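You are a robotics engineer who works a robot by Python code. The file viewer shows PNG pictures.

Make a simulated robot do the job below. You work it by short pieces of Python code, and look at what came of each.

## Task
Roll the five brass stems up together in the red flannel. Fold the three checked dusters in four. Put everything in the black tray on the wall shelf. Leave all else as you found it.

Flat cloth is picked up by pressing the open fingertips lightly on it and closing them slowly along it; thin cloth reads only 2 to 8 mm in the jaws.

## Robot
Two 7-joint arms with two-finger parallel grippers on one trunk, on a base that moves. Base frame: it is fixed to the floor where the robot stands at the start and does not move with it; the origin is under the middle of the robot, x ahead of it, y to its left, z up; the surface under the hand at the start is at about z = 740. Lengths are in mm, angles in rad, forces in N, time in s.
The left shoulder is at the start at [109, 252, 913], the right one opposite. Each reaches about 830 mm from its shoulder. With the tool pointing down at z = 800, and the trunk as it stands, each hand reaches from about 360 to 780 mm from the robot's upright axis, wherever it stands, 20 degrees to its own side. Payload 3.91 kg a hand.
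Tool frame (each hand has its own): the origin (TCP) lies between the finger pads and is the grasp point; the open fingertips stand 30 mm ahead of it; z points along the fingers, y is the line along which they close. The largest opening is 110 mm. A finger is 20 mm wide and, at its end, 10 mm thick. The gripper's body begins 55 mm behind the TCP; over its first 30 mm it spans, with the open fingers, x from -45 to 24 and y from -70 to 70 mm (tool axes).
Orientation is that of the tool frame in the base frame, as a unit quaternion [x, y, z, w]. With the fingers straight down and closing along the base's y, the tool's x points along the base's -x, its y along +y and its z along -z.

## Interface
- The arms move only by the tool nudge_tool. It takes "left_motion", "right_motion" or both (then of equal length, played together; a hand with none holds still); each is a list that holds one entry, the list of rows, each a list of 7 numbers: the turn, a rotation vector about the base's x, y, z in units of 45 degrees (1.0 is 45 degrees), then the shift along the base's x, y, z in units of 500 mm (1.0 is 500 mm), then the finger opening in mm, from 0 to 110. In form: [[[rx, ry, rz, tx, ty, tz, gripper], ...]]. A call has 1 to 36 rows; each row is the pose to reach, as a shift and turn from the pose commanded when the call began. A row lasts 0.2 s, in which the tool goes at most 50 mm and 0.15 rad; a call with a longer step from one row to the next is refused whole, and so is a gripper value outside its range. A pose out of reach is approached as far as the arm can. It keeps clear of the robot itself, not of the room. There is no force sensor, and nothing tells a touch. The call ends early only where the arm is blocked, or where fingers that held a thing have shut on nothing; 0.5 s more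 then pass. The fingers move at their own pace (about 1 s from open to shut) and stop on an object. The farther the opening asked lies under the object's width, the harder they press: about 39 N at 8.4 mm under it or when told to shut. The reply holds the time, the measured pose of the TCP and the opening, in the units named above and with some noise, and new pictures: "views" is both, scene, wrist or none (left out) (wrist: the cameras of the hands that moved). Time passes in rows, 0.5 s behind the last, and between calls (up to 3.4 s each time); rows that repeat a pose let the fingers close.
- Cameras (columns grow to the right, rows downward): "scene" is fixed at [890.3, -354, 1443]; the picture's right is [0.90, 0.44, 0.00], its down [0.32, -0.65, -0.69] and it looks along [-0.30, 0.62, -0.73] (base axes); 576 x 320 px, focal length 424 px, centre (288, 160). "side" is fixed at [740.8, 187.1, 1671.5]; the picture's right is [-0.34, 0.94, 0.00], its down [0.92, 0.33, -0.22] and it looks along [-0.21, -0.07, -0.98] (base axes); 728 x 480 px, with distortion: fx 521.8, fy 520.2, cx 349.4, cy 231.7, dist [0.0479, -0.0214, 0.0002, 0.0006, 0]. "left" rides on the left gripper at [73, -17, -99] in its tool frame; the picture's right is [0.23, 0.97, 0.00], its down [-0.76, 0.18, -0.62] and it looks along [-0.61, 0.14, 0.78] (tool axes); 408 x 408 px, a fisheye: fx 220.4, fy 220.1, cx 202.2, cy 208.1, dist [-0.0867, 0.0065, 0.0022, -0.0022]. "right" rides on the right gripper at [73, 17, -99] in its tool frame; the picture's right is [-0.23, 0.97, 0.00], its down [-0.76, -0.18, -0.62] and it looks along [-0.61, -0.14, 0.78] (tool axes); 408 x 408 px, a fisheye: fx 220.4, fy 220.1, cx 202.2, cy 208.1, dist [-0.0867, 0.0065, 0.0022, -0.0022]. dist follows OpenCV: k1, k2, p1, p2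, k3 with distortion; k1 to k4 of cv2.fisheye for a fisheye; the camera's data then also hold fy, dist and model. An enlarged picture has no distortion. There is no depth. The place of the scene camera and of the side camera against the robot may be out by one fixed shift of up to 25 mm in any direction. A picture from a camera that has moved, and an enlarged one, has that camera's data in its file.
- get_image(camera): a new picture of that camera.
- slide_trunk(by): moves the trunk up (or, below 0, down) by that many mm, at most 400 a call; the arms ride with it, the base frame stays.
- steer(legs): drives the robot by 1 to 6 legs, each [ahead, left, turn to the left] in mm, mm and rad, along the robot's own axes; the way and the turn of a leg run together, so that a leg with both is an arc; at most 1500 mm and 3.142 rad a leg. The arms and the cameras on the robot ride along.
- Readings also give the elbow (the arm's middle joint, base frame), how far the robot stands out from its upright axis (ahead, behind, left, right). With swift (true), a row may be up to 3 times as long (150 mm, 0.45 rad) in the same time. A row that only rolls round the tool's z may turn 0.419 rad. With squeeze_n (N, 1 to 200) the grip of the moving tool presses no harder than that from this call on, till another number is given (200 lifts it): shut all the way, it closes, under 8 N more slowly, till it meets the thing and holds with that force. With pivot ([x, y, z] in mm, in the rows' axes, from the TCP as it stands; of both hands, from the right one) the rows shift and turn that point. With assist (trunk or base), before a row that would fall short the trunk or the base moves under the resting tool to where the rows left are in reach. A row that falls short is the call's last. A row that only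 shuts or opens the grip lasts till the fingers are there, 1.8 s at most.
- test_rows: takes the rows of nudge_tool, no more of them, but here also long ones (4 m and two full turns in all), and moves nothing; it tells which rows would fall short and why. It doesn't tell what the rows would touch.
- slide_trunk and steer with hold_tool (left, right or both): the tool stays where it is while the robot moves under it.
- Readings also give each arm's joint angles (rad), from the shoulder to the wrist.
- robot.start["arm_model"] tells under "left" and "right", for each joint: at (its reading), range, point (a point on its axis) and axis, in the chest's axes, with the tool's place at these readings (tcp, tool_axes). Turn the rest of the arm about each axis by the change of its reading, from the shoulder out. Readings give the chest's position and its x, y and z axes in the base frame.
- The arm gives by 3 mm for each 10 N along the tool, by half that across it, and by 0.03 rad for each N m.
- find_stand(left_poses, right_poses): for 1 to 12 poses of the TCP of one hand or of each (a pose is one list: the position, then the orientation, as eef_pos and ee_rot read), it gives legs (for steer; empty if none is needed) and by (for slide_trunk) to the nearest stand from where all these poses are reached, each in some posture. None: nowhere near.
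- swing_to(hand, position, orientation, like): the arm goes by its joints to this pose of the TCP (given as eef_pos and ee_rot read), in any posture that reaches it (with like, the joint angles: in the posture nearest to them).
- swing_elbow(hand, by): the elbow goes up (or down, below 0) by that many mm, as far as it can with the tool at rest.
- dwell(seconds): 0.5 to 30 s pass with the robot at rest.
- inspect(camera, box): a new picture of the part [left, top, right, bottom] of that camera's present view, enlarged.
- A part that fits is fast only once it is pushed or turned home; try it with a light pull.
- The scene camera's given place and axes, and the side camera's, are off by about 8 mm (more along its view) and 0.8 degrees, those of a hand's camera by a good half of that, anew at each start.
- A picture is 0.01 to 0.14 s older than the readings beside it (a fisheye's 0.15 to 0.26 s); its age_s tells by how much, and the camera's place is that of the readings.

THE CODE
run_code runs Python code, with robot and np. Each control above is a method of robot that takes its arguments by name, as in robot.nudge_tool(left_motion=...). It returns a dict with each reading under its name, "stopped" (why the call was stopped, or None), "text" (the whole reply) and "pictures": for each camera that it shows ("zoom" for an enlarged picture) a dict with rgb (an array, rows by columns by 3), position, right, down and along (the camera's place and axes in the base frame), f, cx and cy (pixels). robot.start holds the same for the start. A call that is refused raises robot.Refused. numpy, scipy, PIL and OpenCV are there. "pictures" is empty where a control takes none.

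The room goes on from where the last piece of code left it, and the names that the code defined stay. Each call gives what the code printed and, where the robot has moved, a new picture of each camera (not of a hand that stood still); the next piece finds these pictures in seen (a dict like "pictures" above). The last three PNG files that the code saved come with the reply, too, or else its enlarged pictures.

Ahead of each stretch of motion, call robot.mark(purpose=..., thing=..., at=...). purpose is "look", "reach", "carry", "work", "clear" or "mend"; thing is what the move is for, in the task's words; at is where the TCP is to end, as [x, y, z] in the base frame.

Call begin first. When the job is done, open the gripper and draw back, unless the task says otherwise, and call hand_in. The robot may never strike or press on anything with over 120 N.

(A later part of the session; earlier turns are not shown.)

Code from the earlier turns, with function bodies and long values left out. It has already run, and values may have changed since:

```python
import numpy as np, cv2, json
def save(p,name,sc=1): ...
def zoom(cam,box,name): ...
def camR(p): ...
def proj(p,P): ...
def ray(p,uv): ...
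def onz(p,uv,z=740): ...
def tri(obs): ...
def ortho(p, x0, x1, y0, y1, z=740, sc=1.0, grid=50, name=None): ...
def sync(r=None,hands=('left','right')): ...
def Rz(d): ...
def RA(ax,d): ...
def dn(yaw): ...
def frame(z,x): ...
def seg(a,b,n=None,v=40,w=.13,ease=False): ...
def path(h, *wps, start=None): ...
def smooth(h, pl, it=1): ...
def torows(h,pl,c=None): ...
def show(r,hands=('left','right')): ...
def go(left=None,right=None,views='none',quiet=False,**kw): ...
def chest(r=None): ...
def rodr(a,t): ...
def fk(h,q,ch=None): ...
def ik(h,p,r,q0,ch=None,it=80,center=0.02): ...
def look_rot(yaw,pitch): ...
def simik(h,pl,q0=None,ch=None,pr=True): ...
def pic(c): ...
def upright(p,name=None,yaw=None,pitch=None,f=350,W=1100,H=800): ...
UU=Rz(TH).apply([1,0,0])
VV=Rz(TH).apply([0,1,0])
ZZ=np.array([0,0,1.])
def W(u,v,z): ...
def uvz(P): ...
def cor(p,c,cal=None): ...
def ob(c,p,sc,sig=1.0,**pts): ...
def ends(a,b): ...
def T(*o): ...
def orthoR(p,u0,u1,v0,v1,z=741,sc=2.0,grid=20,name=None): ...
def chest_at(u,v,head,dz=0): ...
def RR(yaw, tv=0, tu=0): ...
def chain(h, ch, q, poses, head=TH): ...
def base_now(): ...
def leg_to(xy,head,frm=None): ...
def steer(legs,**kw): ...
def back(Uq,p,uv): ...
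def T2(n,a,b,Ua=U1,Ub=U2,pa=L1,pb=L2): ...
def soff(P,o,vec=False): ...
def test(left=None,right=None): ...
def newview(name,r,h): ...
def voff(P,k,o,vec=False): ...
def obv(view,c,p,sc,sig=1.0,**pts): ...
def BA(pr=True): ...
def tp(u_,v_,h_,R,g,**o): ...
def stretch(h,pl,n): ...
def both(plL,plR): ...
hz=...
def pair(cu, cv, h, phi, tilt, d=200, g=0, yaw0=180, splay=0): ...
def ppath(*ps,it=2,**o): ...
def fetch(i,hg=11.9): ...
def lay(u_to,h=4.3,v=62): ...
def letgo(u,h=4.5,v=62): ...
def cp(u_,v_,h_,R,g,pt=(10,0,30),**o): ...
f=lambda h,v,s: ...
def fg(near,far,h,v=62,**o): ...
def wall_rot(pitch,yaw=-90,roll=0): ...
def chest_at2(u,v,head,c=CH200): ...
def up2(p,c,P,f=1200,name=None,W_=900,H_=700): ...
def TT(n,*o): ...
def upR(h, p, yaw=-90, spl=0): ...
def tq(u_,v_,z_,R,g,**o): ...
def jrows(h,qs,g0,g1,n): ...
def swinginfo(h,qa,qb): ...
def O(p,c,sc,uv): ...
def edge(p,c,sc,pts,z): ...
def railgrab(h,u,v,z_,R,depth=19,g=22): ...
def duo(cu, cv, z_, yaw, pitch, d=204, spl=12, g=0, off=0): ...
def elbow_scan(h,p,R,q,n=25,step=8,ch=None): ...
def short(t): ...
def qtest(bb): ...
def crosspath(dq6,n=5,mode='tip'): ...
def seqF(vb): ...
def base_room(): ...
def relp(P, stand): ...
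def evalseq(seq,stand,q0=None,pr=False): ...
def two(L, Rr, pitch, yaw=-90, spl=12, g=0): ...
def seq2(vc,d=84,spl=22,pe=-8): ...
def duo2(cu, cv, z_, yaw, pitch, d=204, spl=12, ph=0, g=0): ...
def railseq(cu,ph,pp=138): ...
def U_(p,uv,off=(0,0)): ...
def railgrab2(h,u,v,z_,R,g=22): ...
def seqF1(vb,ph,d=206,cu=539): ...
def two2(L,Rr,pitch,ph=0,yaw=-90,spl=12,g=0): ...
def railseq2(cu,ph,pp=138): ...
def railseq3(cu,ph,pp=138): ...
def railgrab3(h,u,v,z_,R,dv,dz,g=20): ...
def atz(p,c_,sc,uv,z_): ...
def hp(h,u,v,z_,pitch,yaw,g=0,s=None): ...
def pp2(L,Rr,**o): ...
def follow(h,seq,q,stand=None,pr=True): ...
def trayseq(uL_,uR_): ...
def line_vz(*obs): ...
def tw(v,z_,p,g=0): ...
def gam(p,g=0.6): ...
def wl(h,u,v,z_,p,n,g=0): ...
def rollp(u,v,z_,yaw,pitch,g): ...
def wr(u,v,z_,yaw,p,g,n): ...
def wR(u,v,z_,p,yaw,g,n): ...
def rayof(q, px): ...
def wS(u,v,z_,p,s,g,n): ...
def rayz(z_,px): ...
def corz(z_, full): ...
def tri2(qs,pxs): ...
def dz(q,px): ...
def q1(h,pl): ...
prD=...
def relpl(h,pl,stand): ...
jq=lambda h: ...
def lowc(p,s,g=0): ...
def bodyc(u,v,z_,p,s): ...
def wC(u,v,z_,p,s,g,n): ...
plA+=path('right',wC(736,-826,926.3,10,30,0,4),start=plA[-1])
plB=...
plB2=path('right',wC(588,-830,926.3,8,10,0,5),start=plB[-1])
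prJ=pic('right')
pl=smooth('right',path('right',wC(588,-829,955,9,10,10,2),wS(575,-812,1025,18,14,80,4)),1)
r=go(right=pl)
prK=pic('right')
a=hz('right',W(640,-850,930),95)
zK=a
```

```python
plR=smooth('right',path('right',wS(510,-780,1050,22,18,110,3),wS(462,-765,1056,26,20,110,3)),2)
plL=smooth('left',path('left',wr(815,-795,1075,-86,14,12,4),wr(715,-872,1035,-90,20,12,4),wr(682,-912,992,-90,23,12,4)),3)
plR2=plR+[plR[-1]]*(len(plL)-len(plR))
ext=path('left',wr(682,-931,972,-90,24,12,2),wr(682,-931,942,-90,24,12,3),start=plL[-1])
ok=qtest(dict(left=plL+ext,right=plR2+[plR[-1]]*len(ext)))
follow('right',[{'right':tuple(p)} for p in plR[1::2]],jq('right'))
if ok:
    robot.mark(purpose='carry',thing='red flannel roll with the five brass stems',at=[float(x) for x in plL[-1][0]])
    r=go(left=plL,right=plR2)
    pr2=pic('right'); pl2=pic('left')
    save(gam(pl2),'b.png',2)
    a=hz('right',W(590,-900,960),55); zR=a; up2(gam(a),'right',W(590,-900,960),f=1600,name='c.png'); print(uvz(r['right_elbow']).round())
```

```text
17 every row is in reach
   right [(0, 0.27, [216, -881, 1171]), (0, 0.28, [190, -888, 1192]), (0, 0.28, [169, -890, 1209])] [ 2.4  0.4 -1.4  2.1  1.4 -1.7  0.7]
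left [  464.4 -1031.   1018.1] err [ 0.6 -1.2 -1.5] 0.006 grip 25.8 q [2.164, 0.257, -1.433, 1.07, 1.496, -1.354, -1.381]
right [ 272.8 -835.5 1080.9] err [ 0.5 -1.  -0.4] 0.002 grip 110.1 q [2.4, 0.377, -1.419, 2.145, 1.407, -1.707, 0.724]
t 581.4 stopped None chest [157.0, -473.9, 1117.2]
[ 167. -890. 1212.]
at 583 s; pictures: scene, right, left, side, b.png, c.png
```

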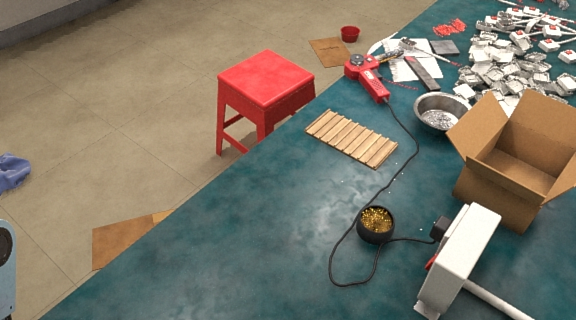

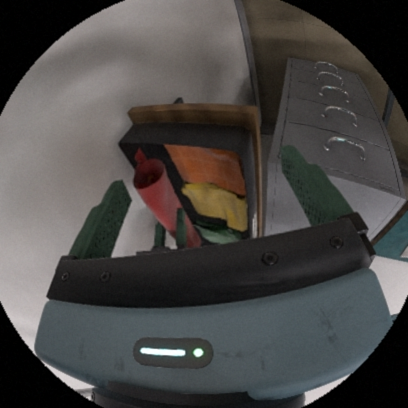

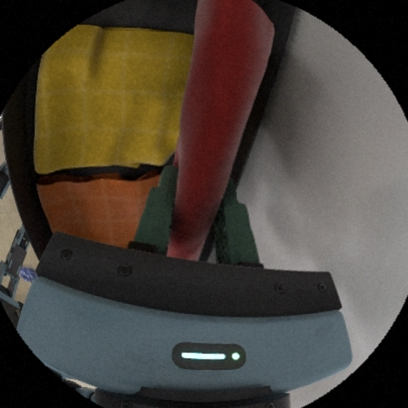

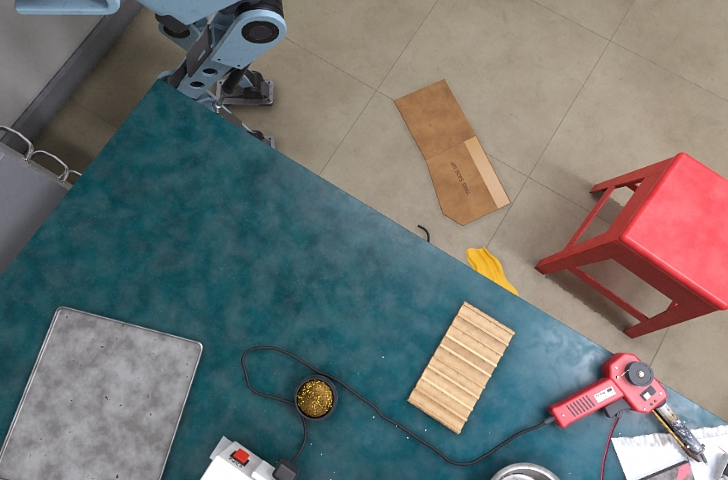

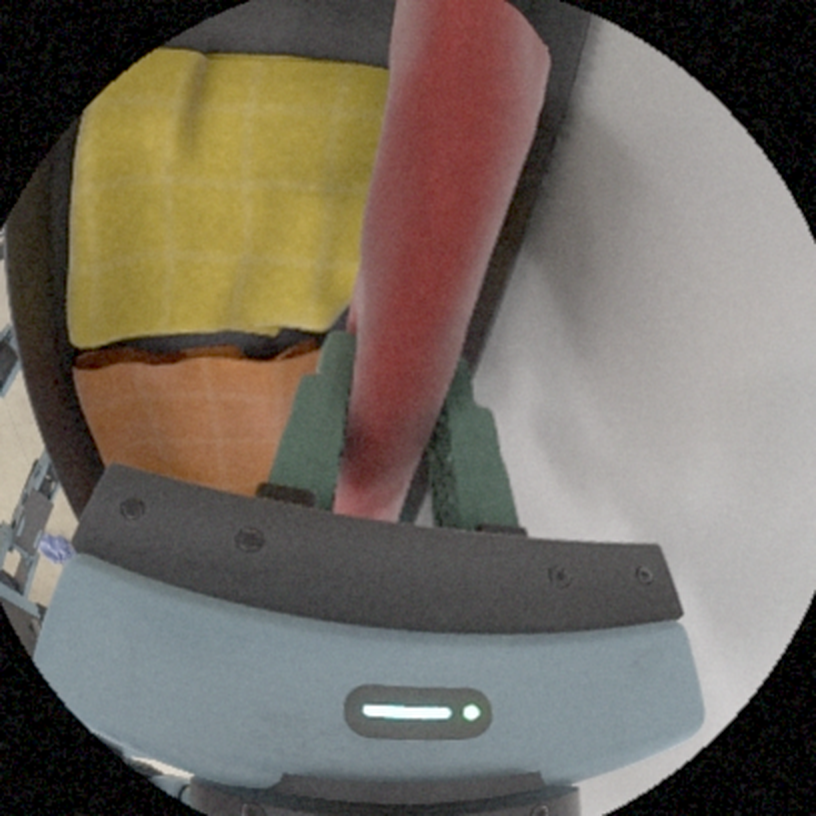

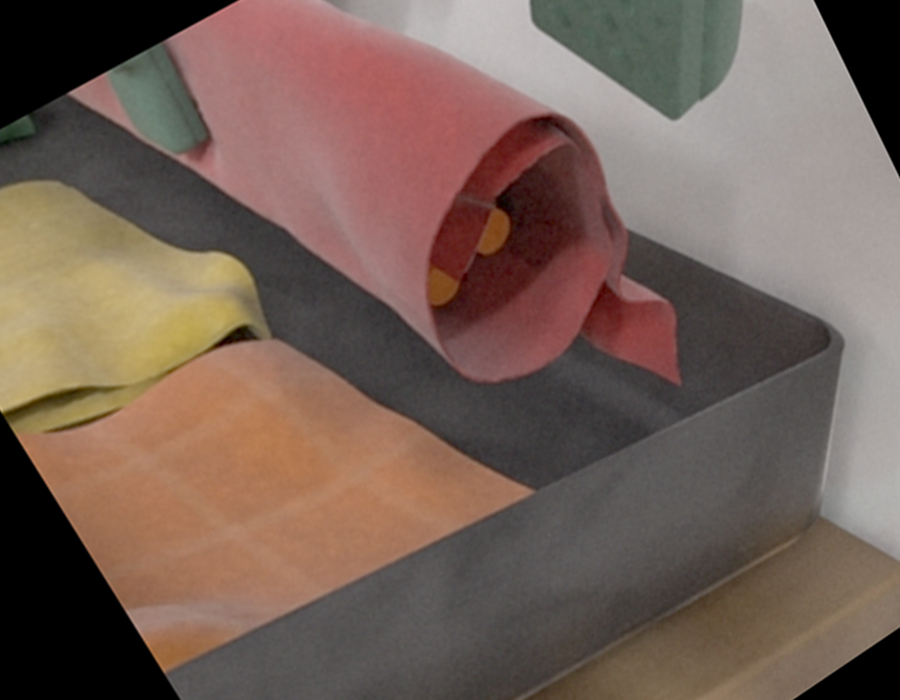

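```python
q=corz(zR,pr2); c=uvz(q['position'])
save(gam(zR),'a.png',2)
q=cor(pl2,'left'); c=uvz(q['position']); print(c.round())
g_=cv2.cvtColor(pl2['rgb'],cv2.COLOR_RGB2GRAY).astype(float)
for row in (20,50,80,120,160):
    prof=cv2.GaussianBlur(g_,(0,0),1)[row,225:320]; k=np.argmax(np.diff(prof)*(prof[:-1]<np.percentile(prof,60)))+225.5
    d=uvz(ray(q,(k,row))); print(row,k,(c+d*(967-c[2])/d[2]).round())
orthoR(cor(gam(pl2),'left'),560,860,-1000,-750,z=928,sc=3,name='b.png');
```

```text
[ 760. -850. 1102.]
20 292.5 [ 831. -969.  967.]
50 284.5 [ 796. -969.  967.]
80 275.5 [ 766. -969.  967.]
120 261.5 [ 728. -969.  967.]
160 247.5 [ 689. -969.  967.]
at 583 s; pictures: a.png, b.png
```

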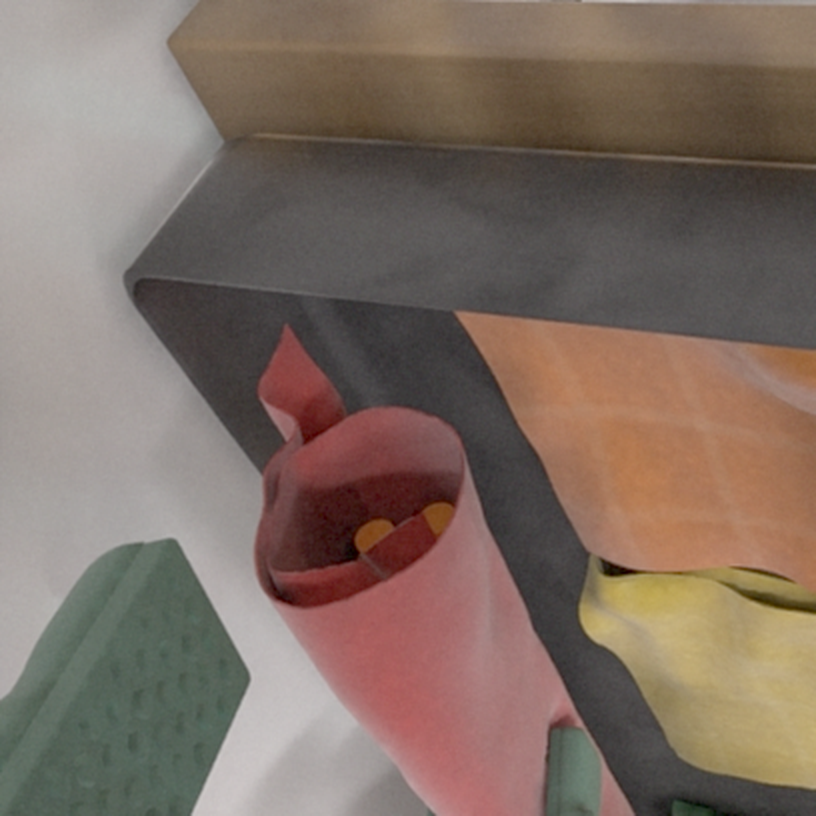

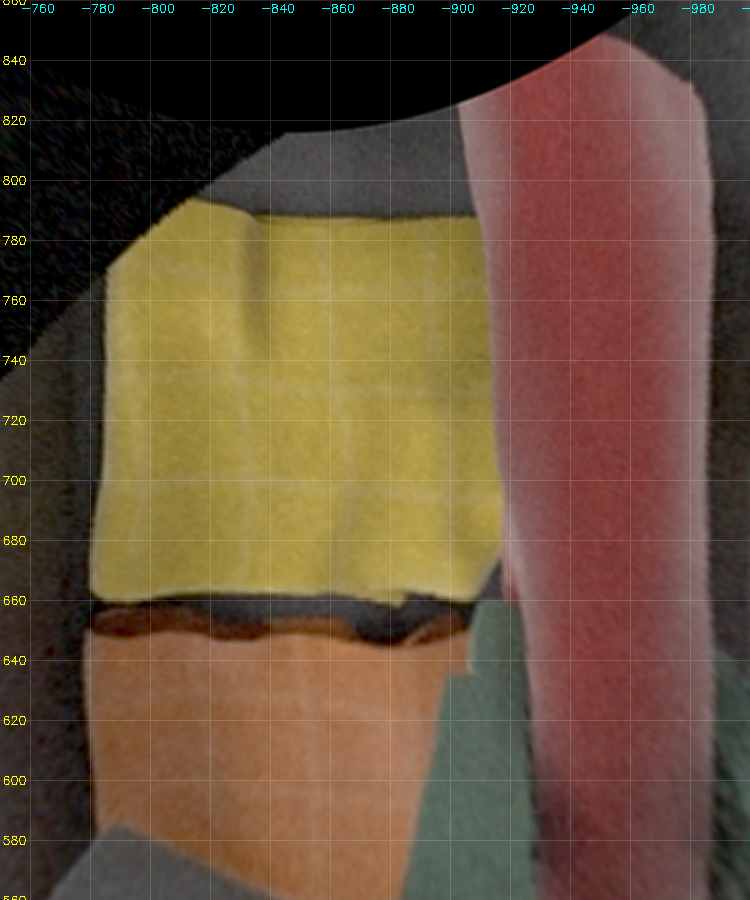

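```python
a=hz('left',W(652,-875,928),42); zO=a; save(gam(a,.45),'a.png',2)
a=hz('left',W(652,-815,928),42); save(gam(a,.45),'b.png',2)
a=hz('left',W(790,-850,928),70); save(gam(a,.45),'c.png',2)
```

```text
at 590 s; pictures: a.png, b.png, c.png
```

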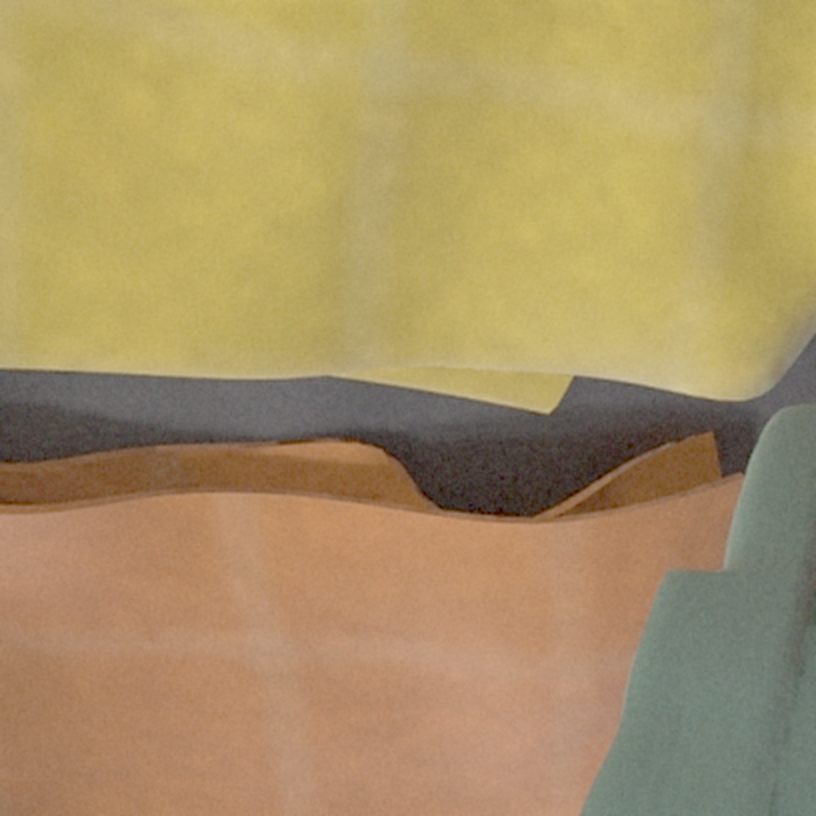

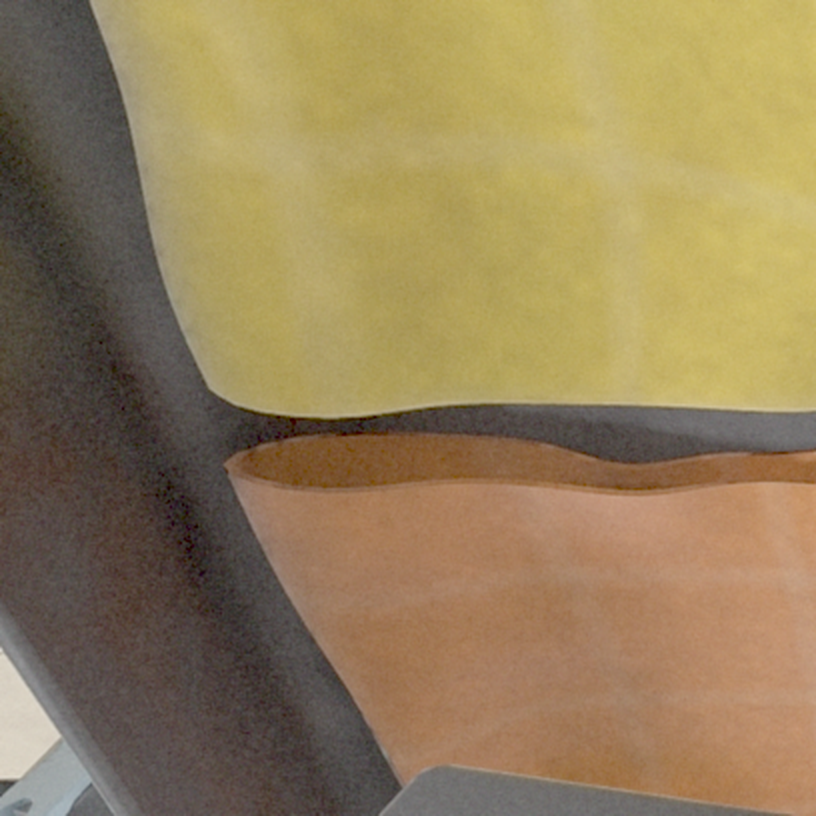

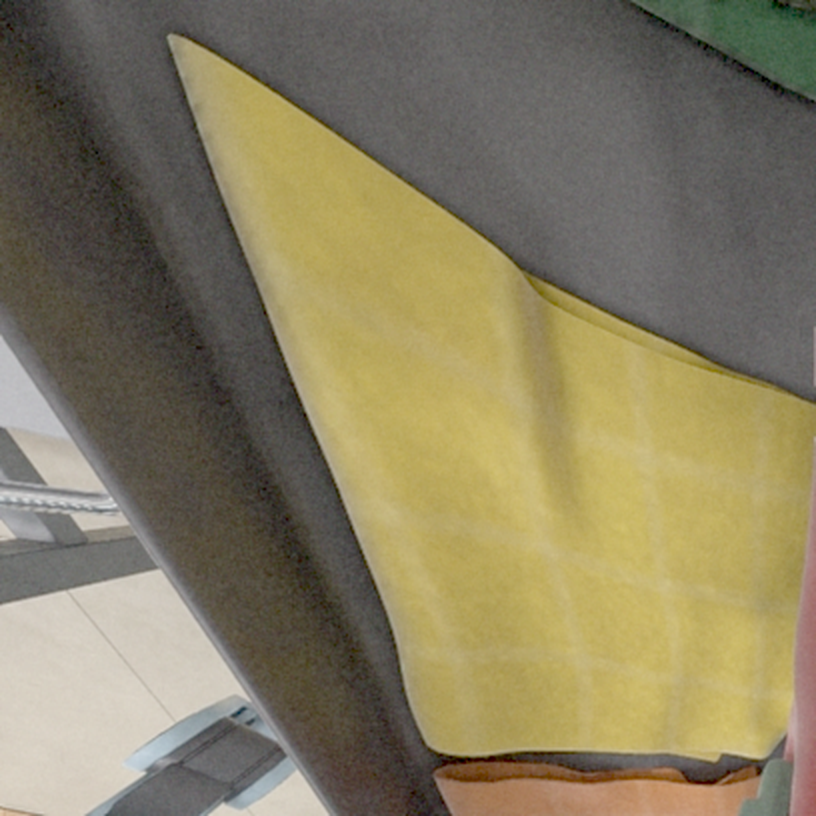

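```python
plL=smooth('left',path('left',wr(682,-928,980,-90,24,12,2),wr(682,-929,960,-90,24,12,2),wr(682,-929,942,-90,24,12,3)),1)
robot.mark(purpose='carry',thing='red flannel roll with the five brass stems',at=[float(x) for x in plL[-1][0]])
r=go(left=plL)
pr2=pic('right'); pl2=pic('left')
save(gam(pl2),'b.png',2)
a=hz('right',W(600,-915,945),55); zR=a; up2(gam(a),'right',W(600,-915,945),f=1600,name='c.png');
orthoR(cor(gam(pl2),'left'),560,860,-1000,-750,z=935,sc=3,name='a.png');
```

```text
left [  460.7 -1046.6   973.7] err [ 0.6 -0.7  4.3] 0.01 grip 25.8 q [2.084, 0.223, -1.44, 1.019, 1.442, -1.264, -1.401]
t 591.8 stopped None chest [156.6, -473.1, 1117.4]
at 594 s; pictures: scene, left, side, b.png, c.png, a.png
```

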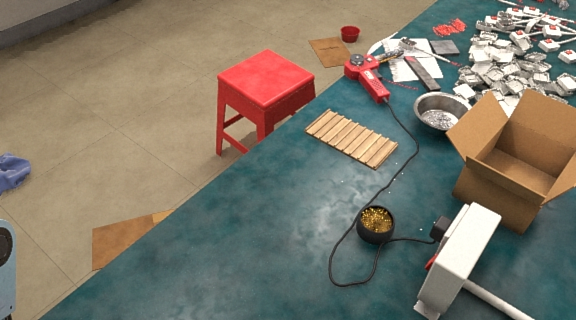

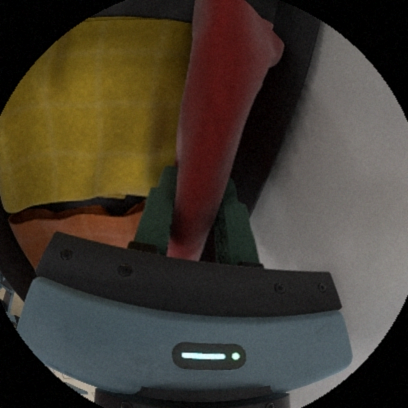

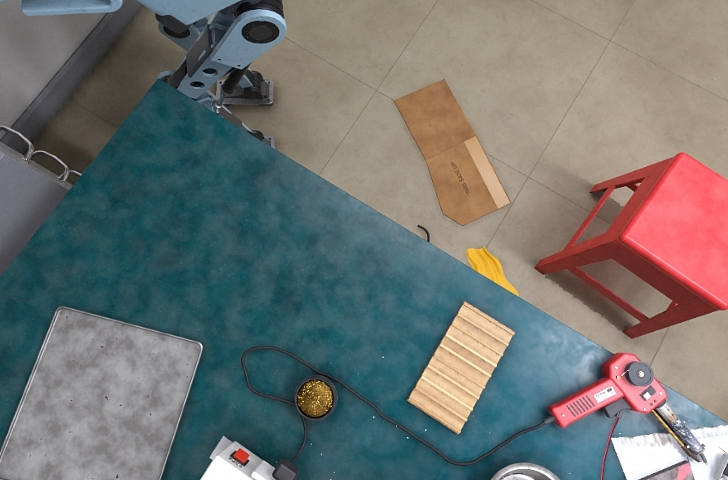

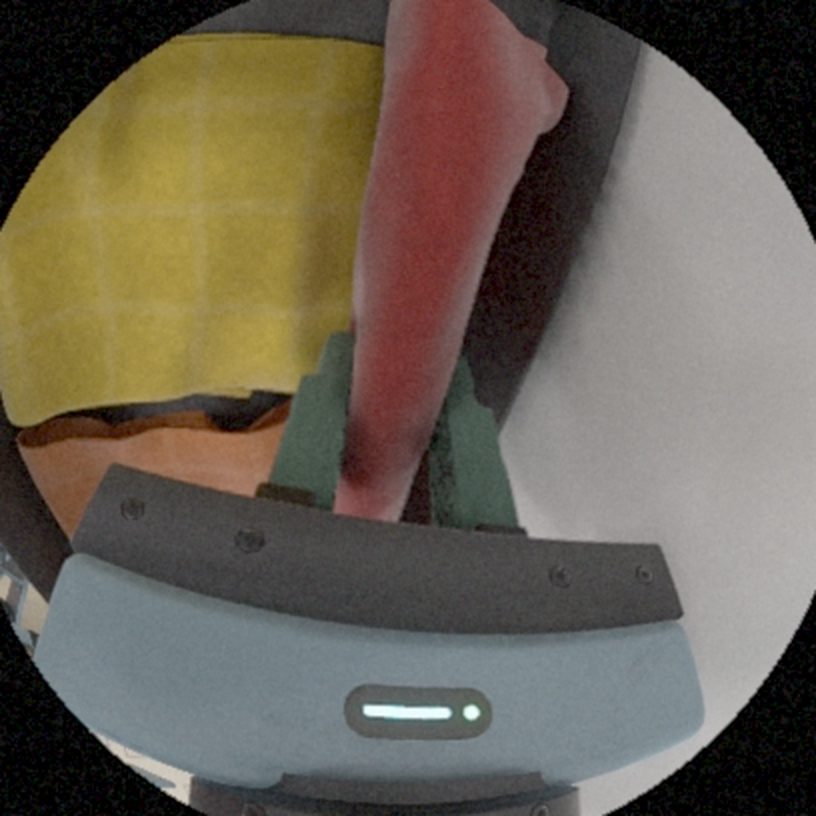

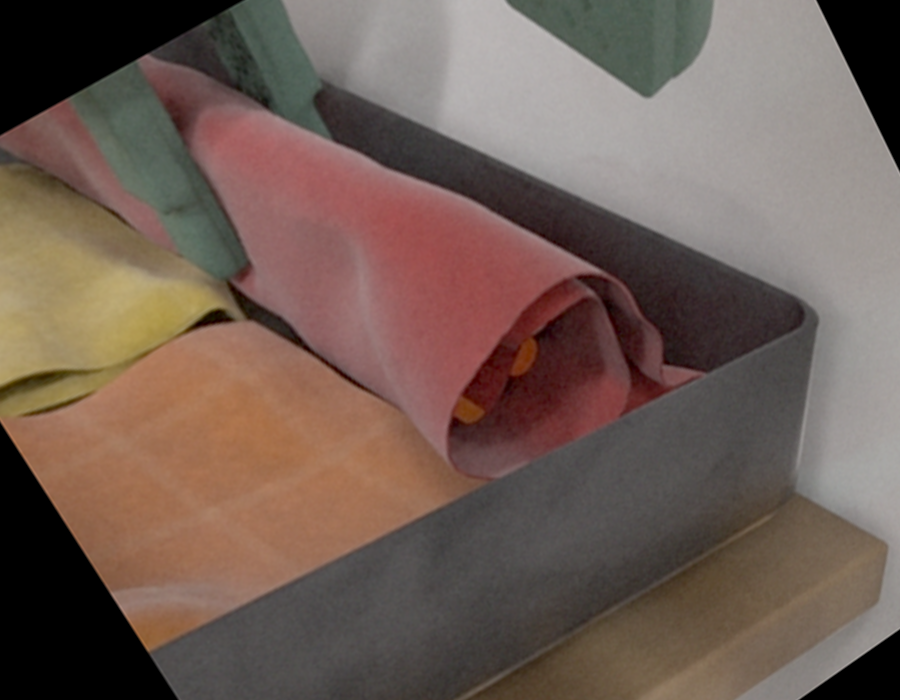

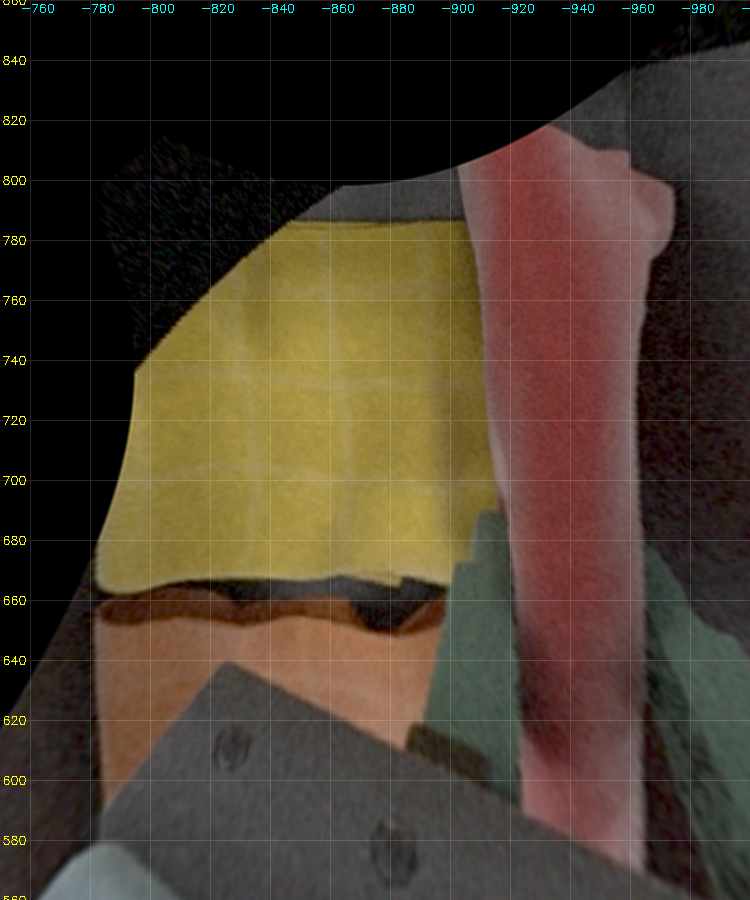

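```python
plL=path('left',wr(682,-929,946.5,-90,24,24,1),wr(682,-929,948,-90,24,36,3),wr(682,-928,951,-90,24,53,3))
robot.mark(purpose='clear',thing='red flannel roll with the five brass stems',at=[float(x) for x in plL[-1][0]])
r=go(left=plL)
pr2=pic('right'); pl2=pic('left')
save(gam(pl2),'b.png',2)
a=hz('right',W(600,-915,945),55); zR=a; up2(gam(a),'right',W(600,-915,945),f=1600,name='c.png');
```

```text
left [  461.  -1045.5   978.2] err [ 0.7 -0.6 -0.2] 0.003 grip 52.8 q [2.093, 0.223, -1.436, 1.026, 1.438, -1.279, -1.398]
t 596.2 stopped None chest [156.8, -473.4, 1117.2]
at 596 s; pictures: scene, left, side, b.png, c.png
```

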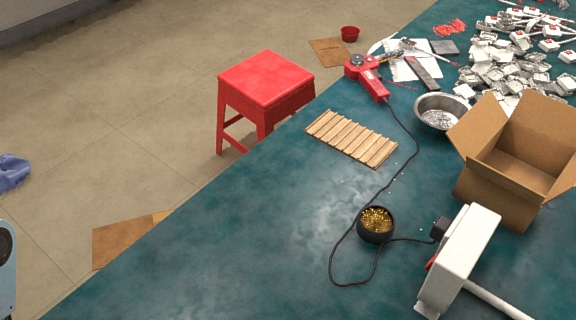

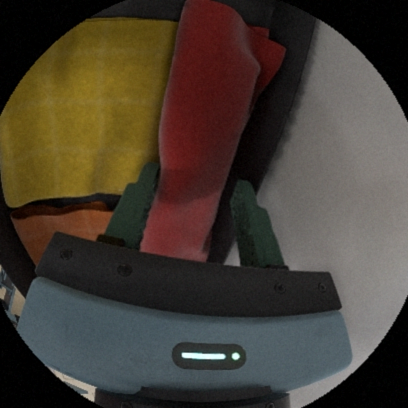

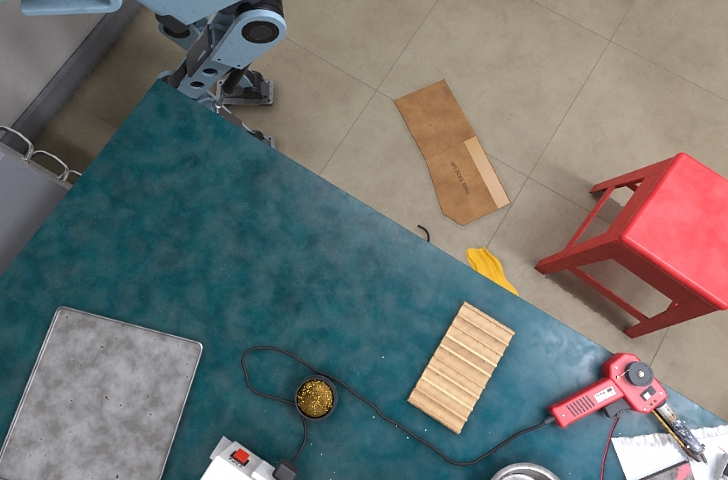

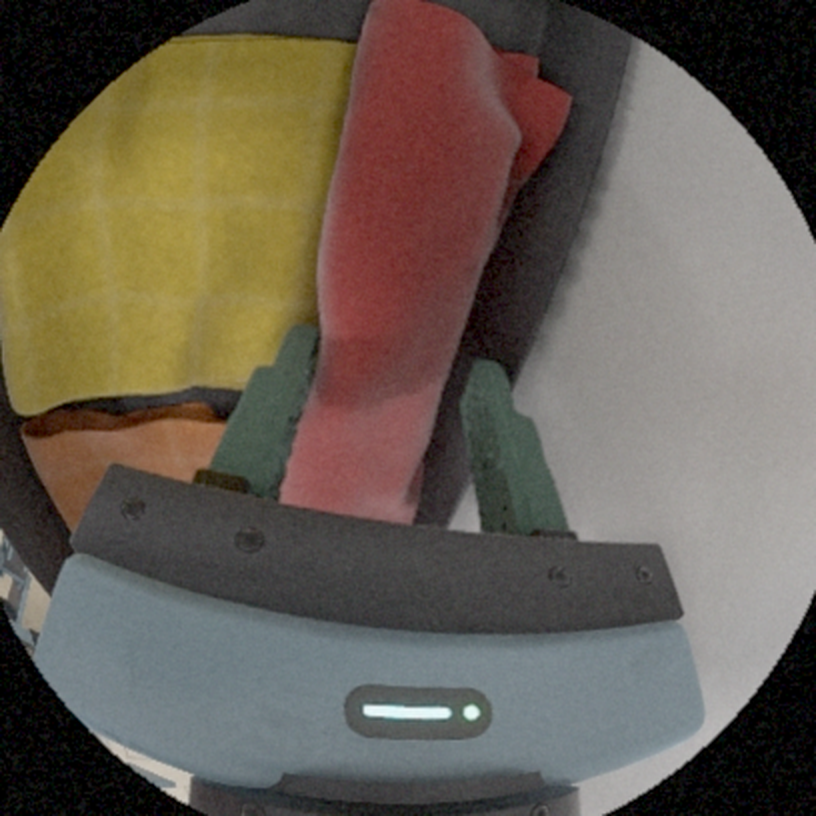

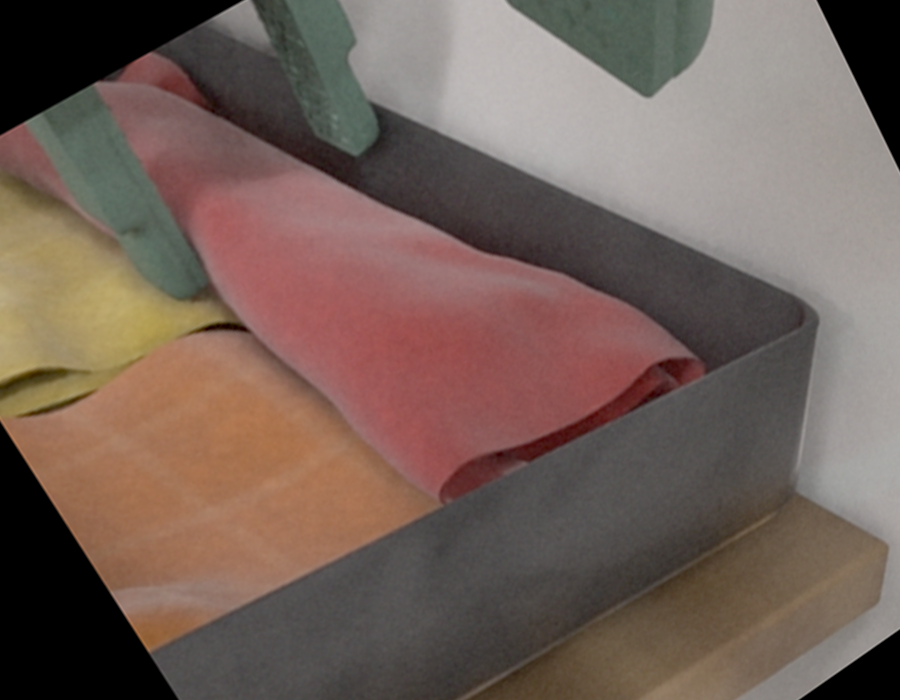

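```python
plL=smooth('left',path('left',wr(682,-916,976,-90,24,53,2),wr(705,-888,1010,-90,22,80,2),wr(775,-850,1035,-90,20,110,3)),1)
if qtest(dict(left=plL)):
    robot.mark(purpose='clear',thing='red flannel roll with the five brass stems',at=[float(x) for x in plL[-1][0]])
    r=go(left=plL)
    pr2=pic('right'); plM=pic('left')
    save(gam(plM),'b.png',2)
    orthoR(cor(gam(plM),'left'),520,1020,-1000,-750,z=932,sc=2,name='a.png');
    a=hz('left',W(780,-920,935),70); zM=a; save(gam(a),'c.png',2)
```

```text
7 every row is in reach
left [ 568.3 -992.2 1062.9] err [ 0.3 -0.6 -0.3] 0.003 grip 109.8 q [2.238, 0.421, -1.412, 1.03, 1.588, -1.487, -1.578]
t 598.2 stopped None chest [156.7, -473.5, 1117.0]
at 598 s; pictures: scene, left, side, b.png, a.png, c.png
```

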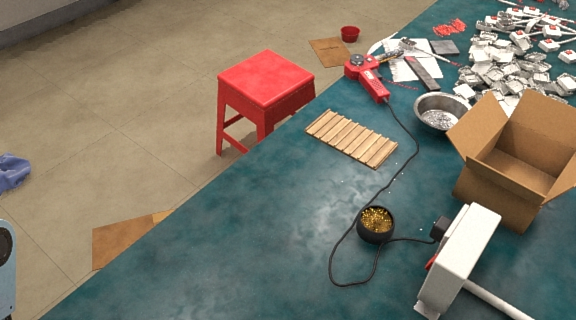

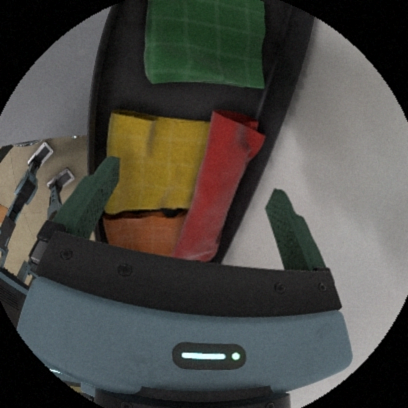

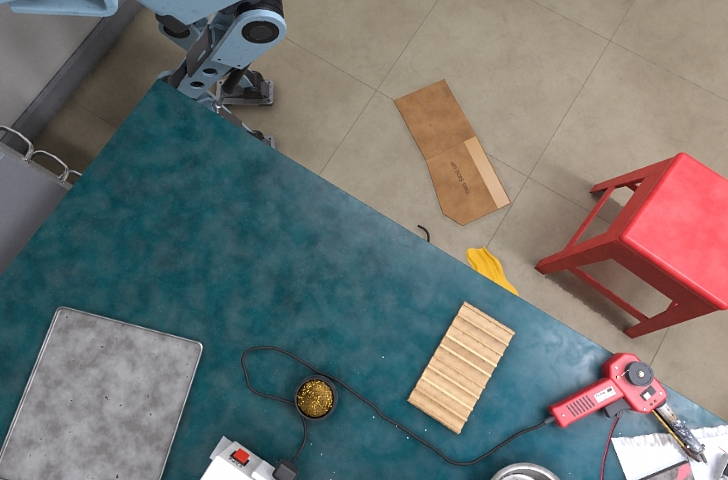

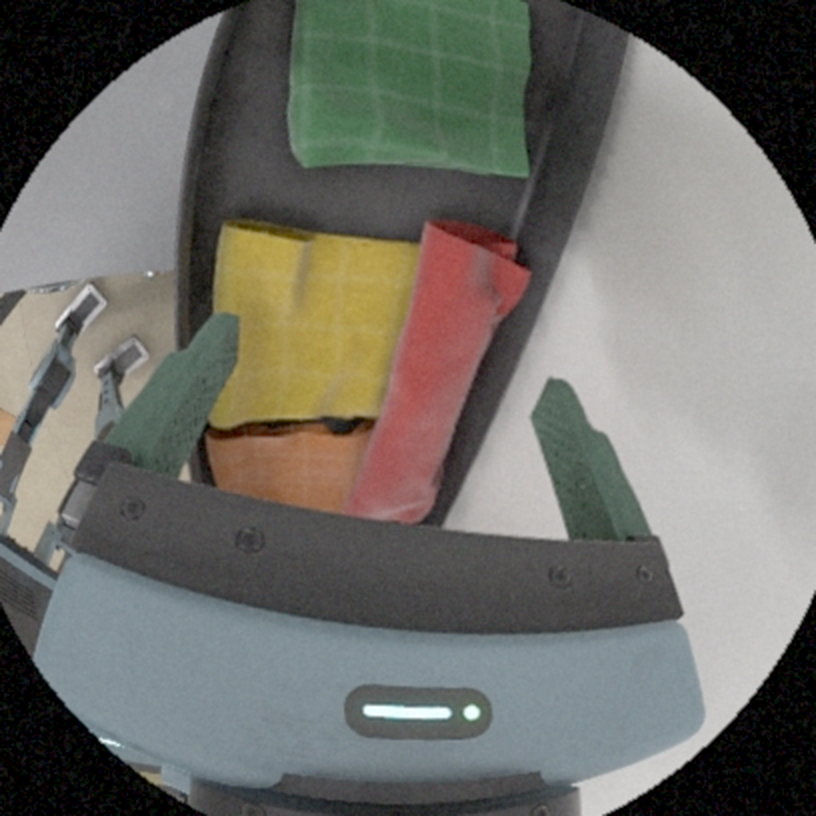

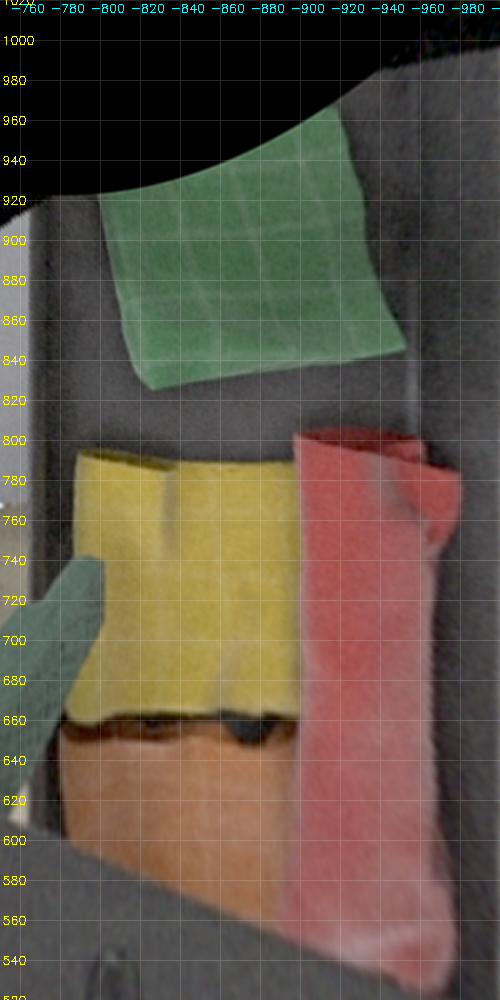

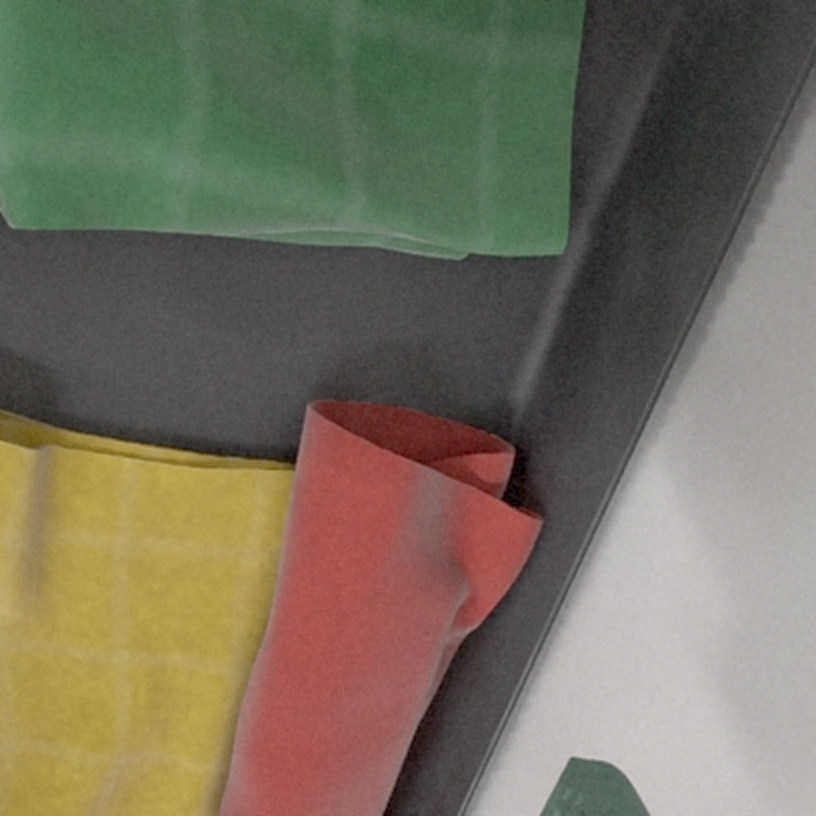

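```python
a=hz('left',W(790,-935,935),30); zM1=a; save(gam(a,.45),'a.png',2)
a=hz('left',W(640,-935,935),55); save(gam(a,.5),'b.png',2)
a=hz('right',W(650,-915,940),60); zR=a; up2(gam(a),'right',W(650,-915,940),f=1700,name='c.png');
```

```text
at 598 s; pictures: a.png, b.png, c.png
```

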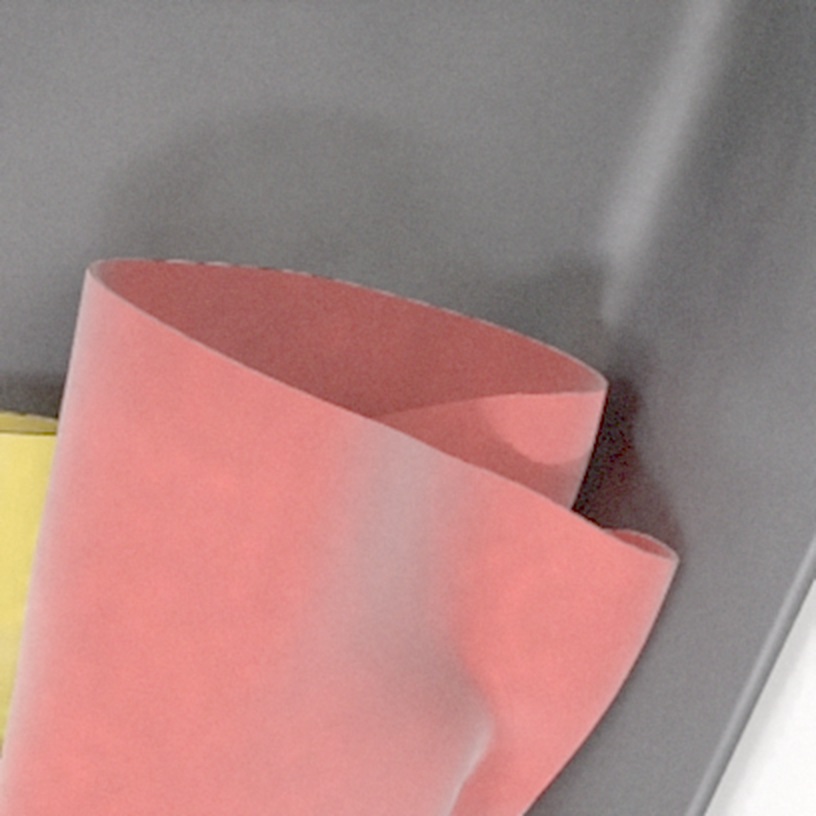

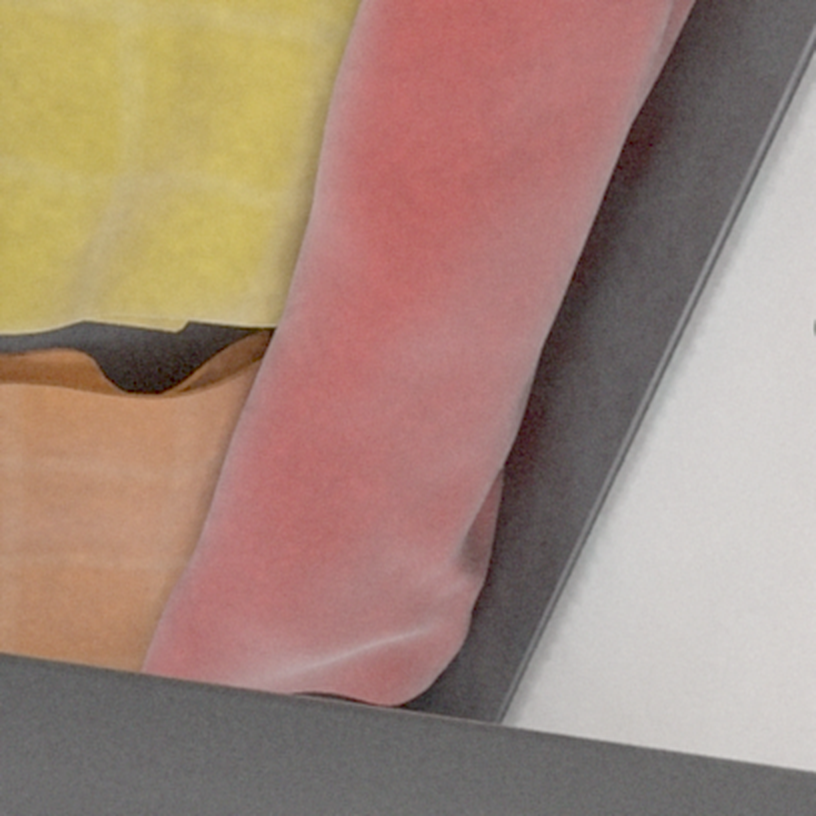

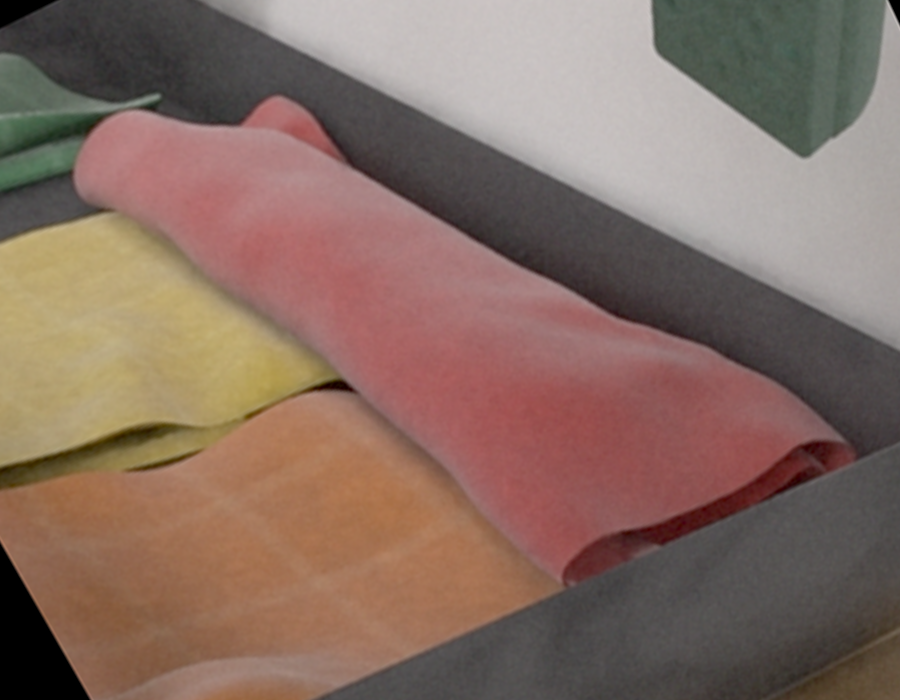

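```python
prN=pic('right')
a=hz('right',W(820,-840,940),32); zN=a; save(gam(a,.5),'a.png',2)
q=corz(zN,prN)
# side elevation: the right camera's view mapped on upright planes u=const
def elev(q,u,v0,v1,z0,z1,sc=5):
    vs=np.arange(v1,v0,-1/sc); zs=np.arange(z1,z0,-1/sc); A,B=np.meshgrid(zs,vs,indexing='ij')
    uv=proj(q,u*UU+B[...,None]*VV+A[...,None]*ZZ).astype(np.float32); im=cv2.remap(gam(q,.5)['rgb'],uv[...,0],uv[...,1],cv2.INTER_CUBIC)
    for z_ in range(z0,z1,10):
        r_=int((z1-z_)*sc); cv2.line(im,(0,r_),(im.shape[1],r_),(255,255,255),1); cv2.putText(im,str(z_),(2,r_-2),0,.45,(255,255,0),1)
    for v_ in range(v0,v1,20): cv2.putText(im,str(v_),(int((v1-v_)*sc)-15,12),0,.4,(0,255,255),1)
    return im
save(np.vstack([elev(q,836,-960,-770,910,980),elev(q,792,-960,-770,910,980)]),'b.png')
a=hz('left',W(792,-815,935),32); save(gam(a,.5),'c.png',2)
```

```text
at 598 s; pictures: a.png, b.png, c.png
```

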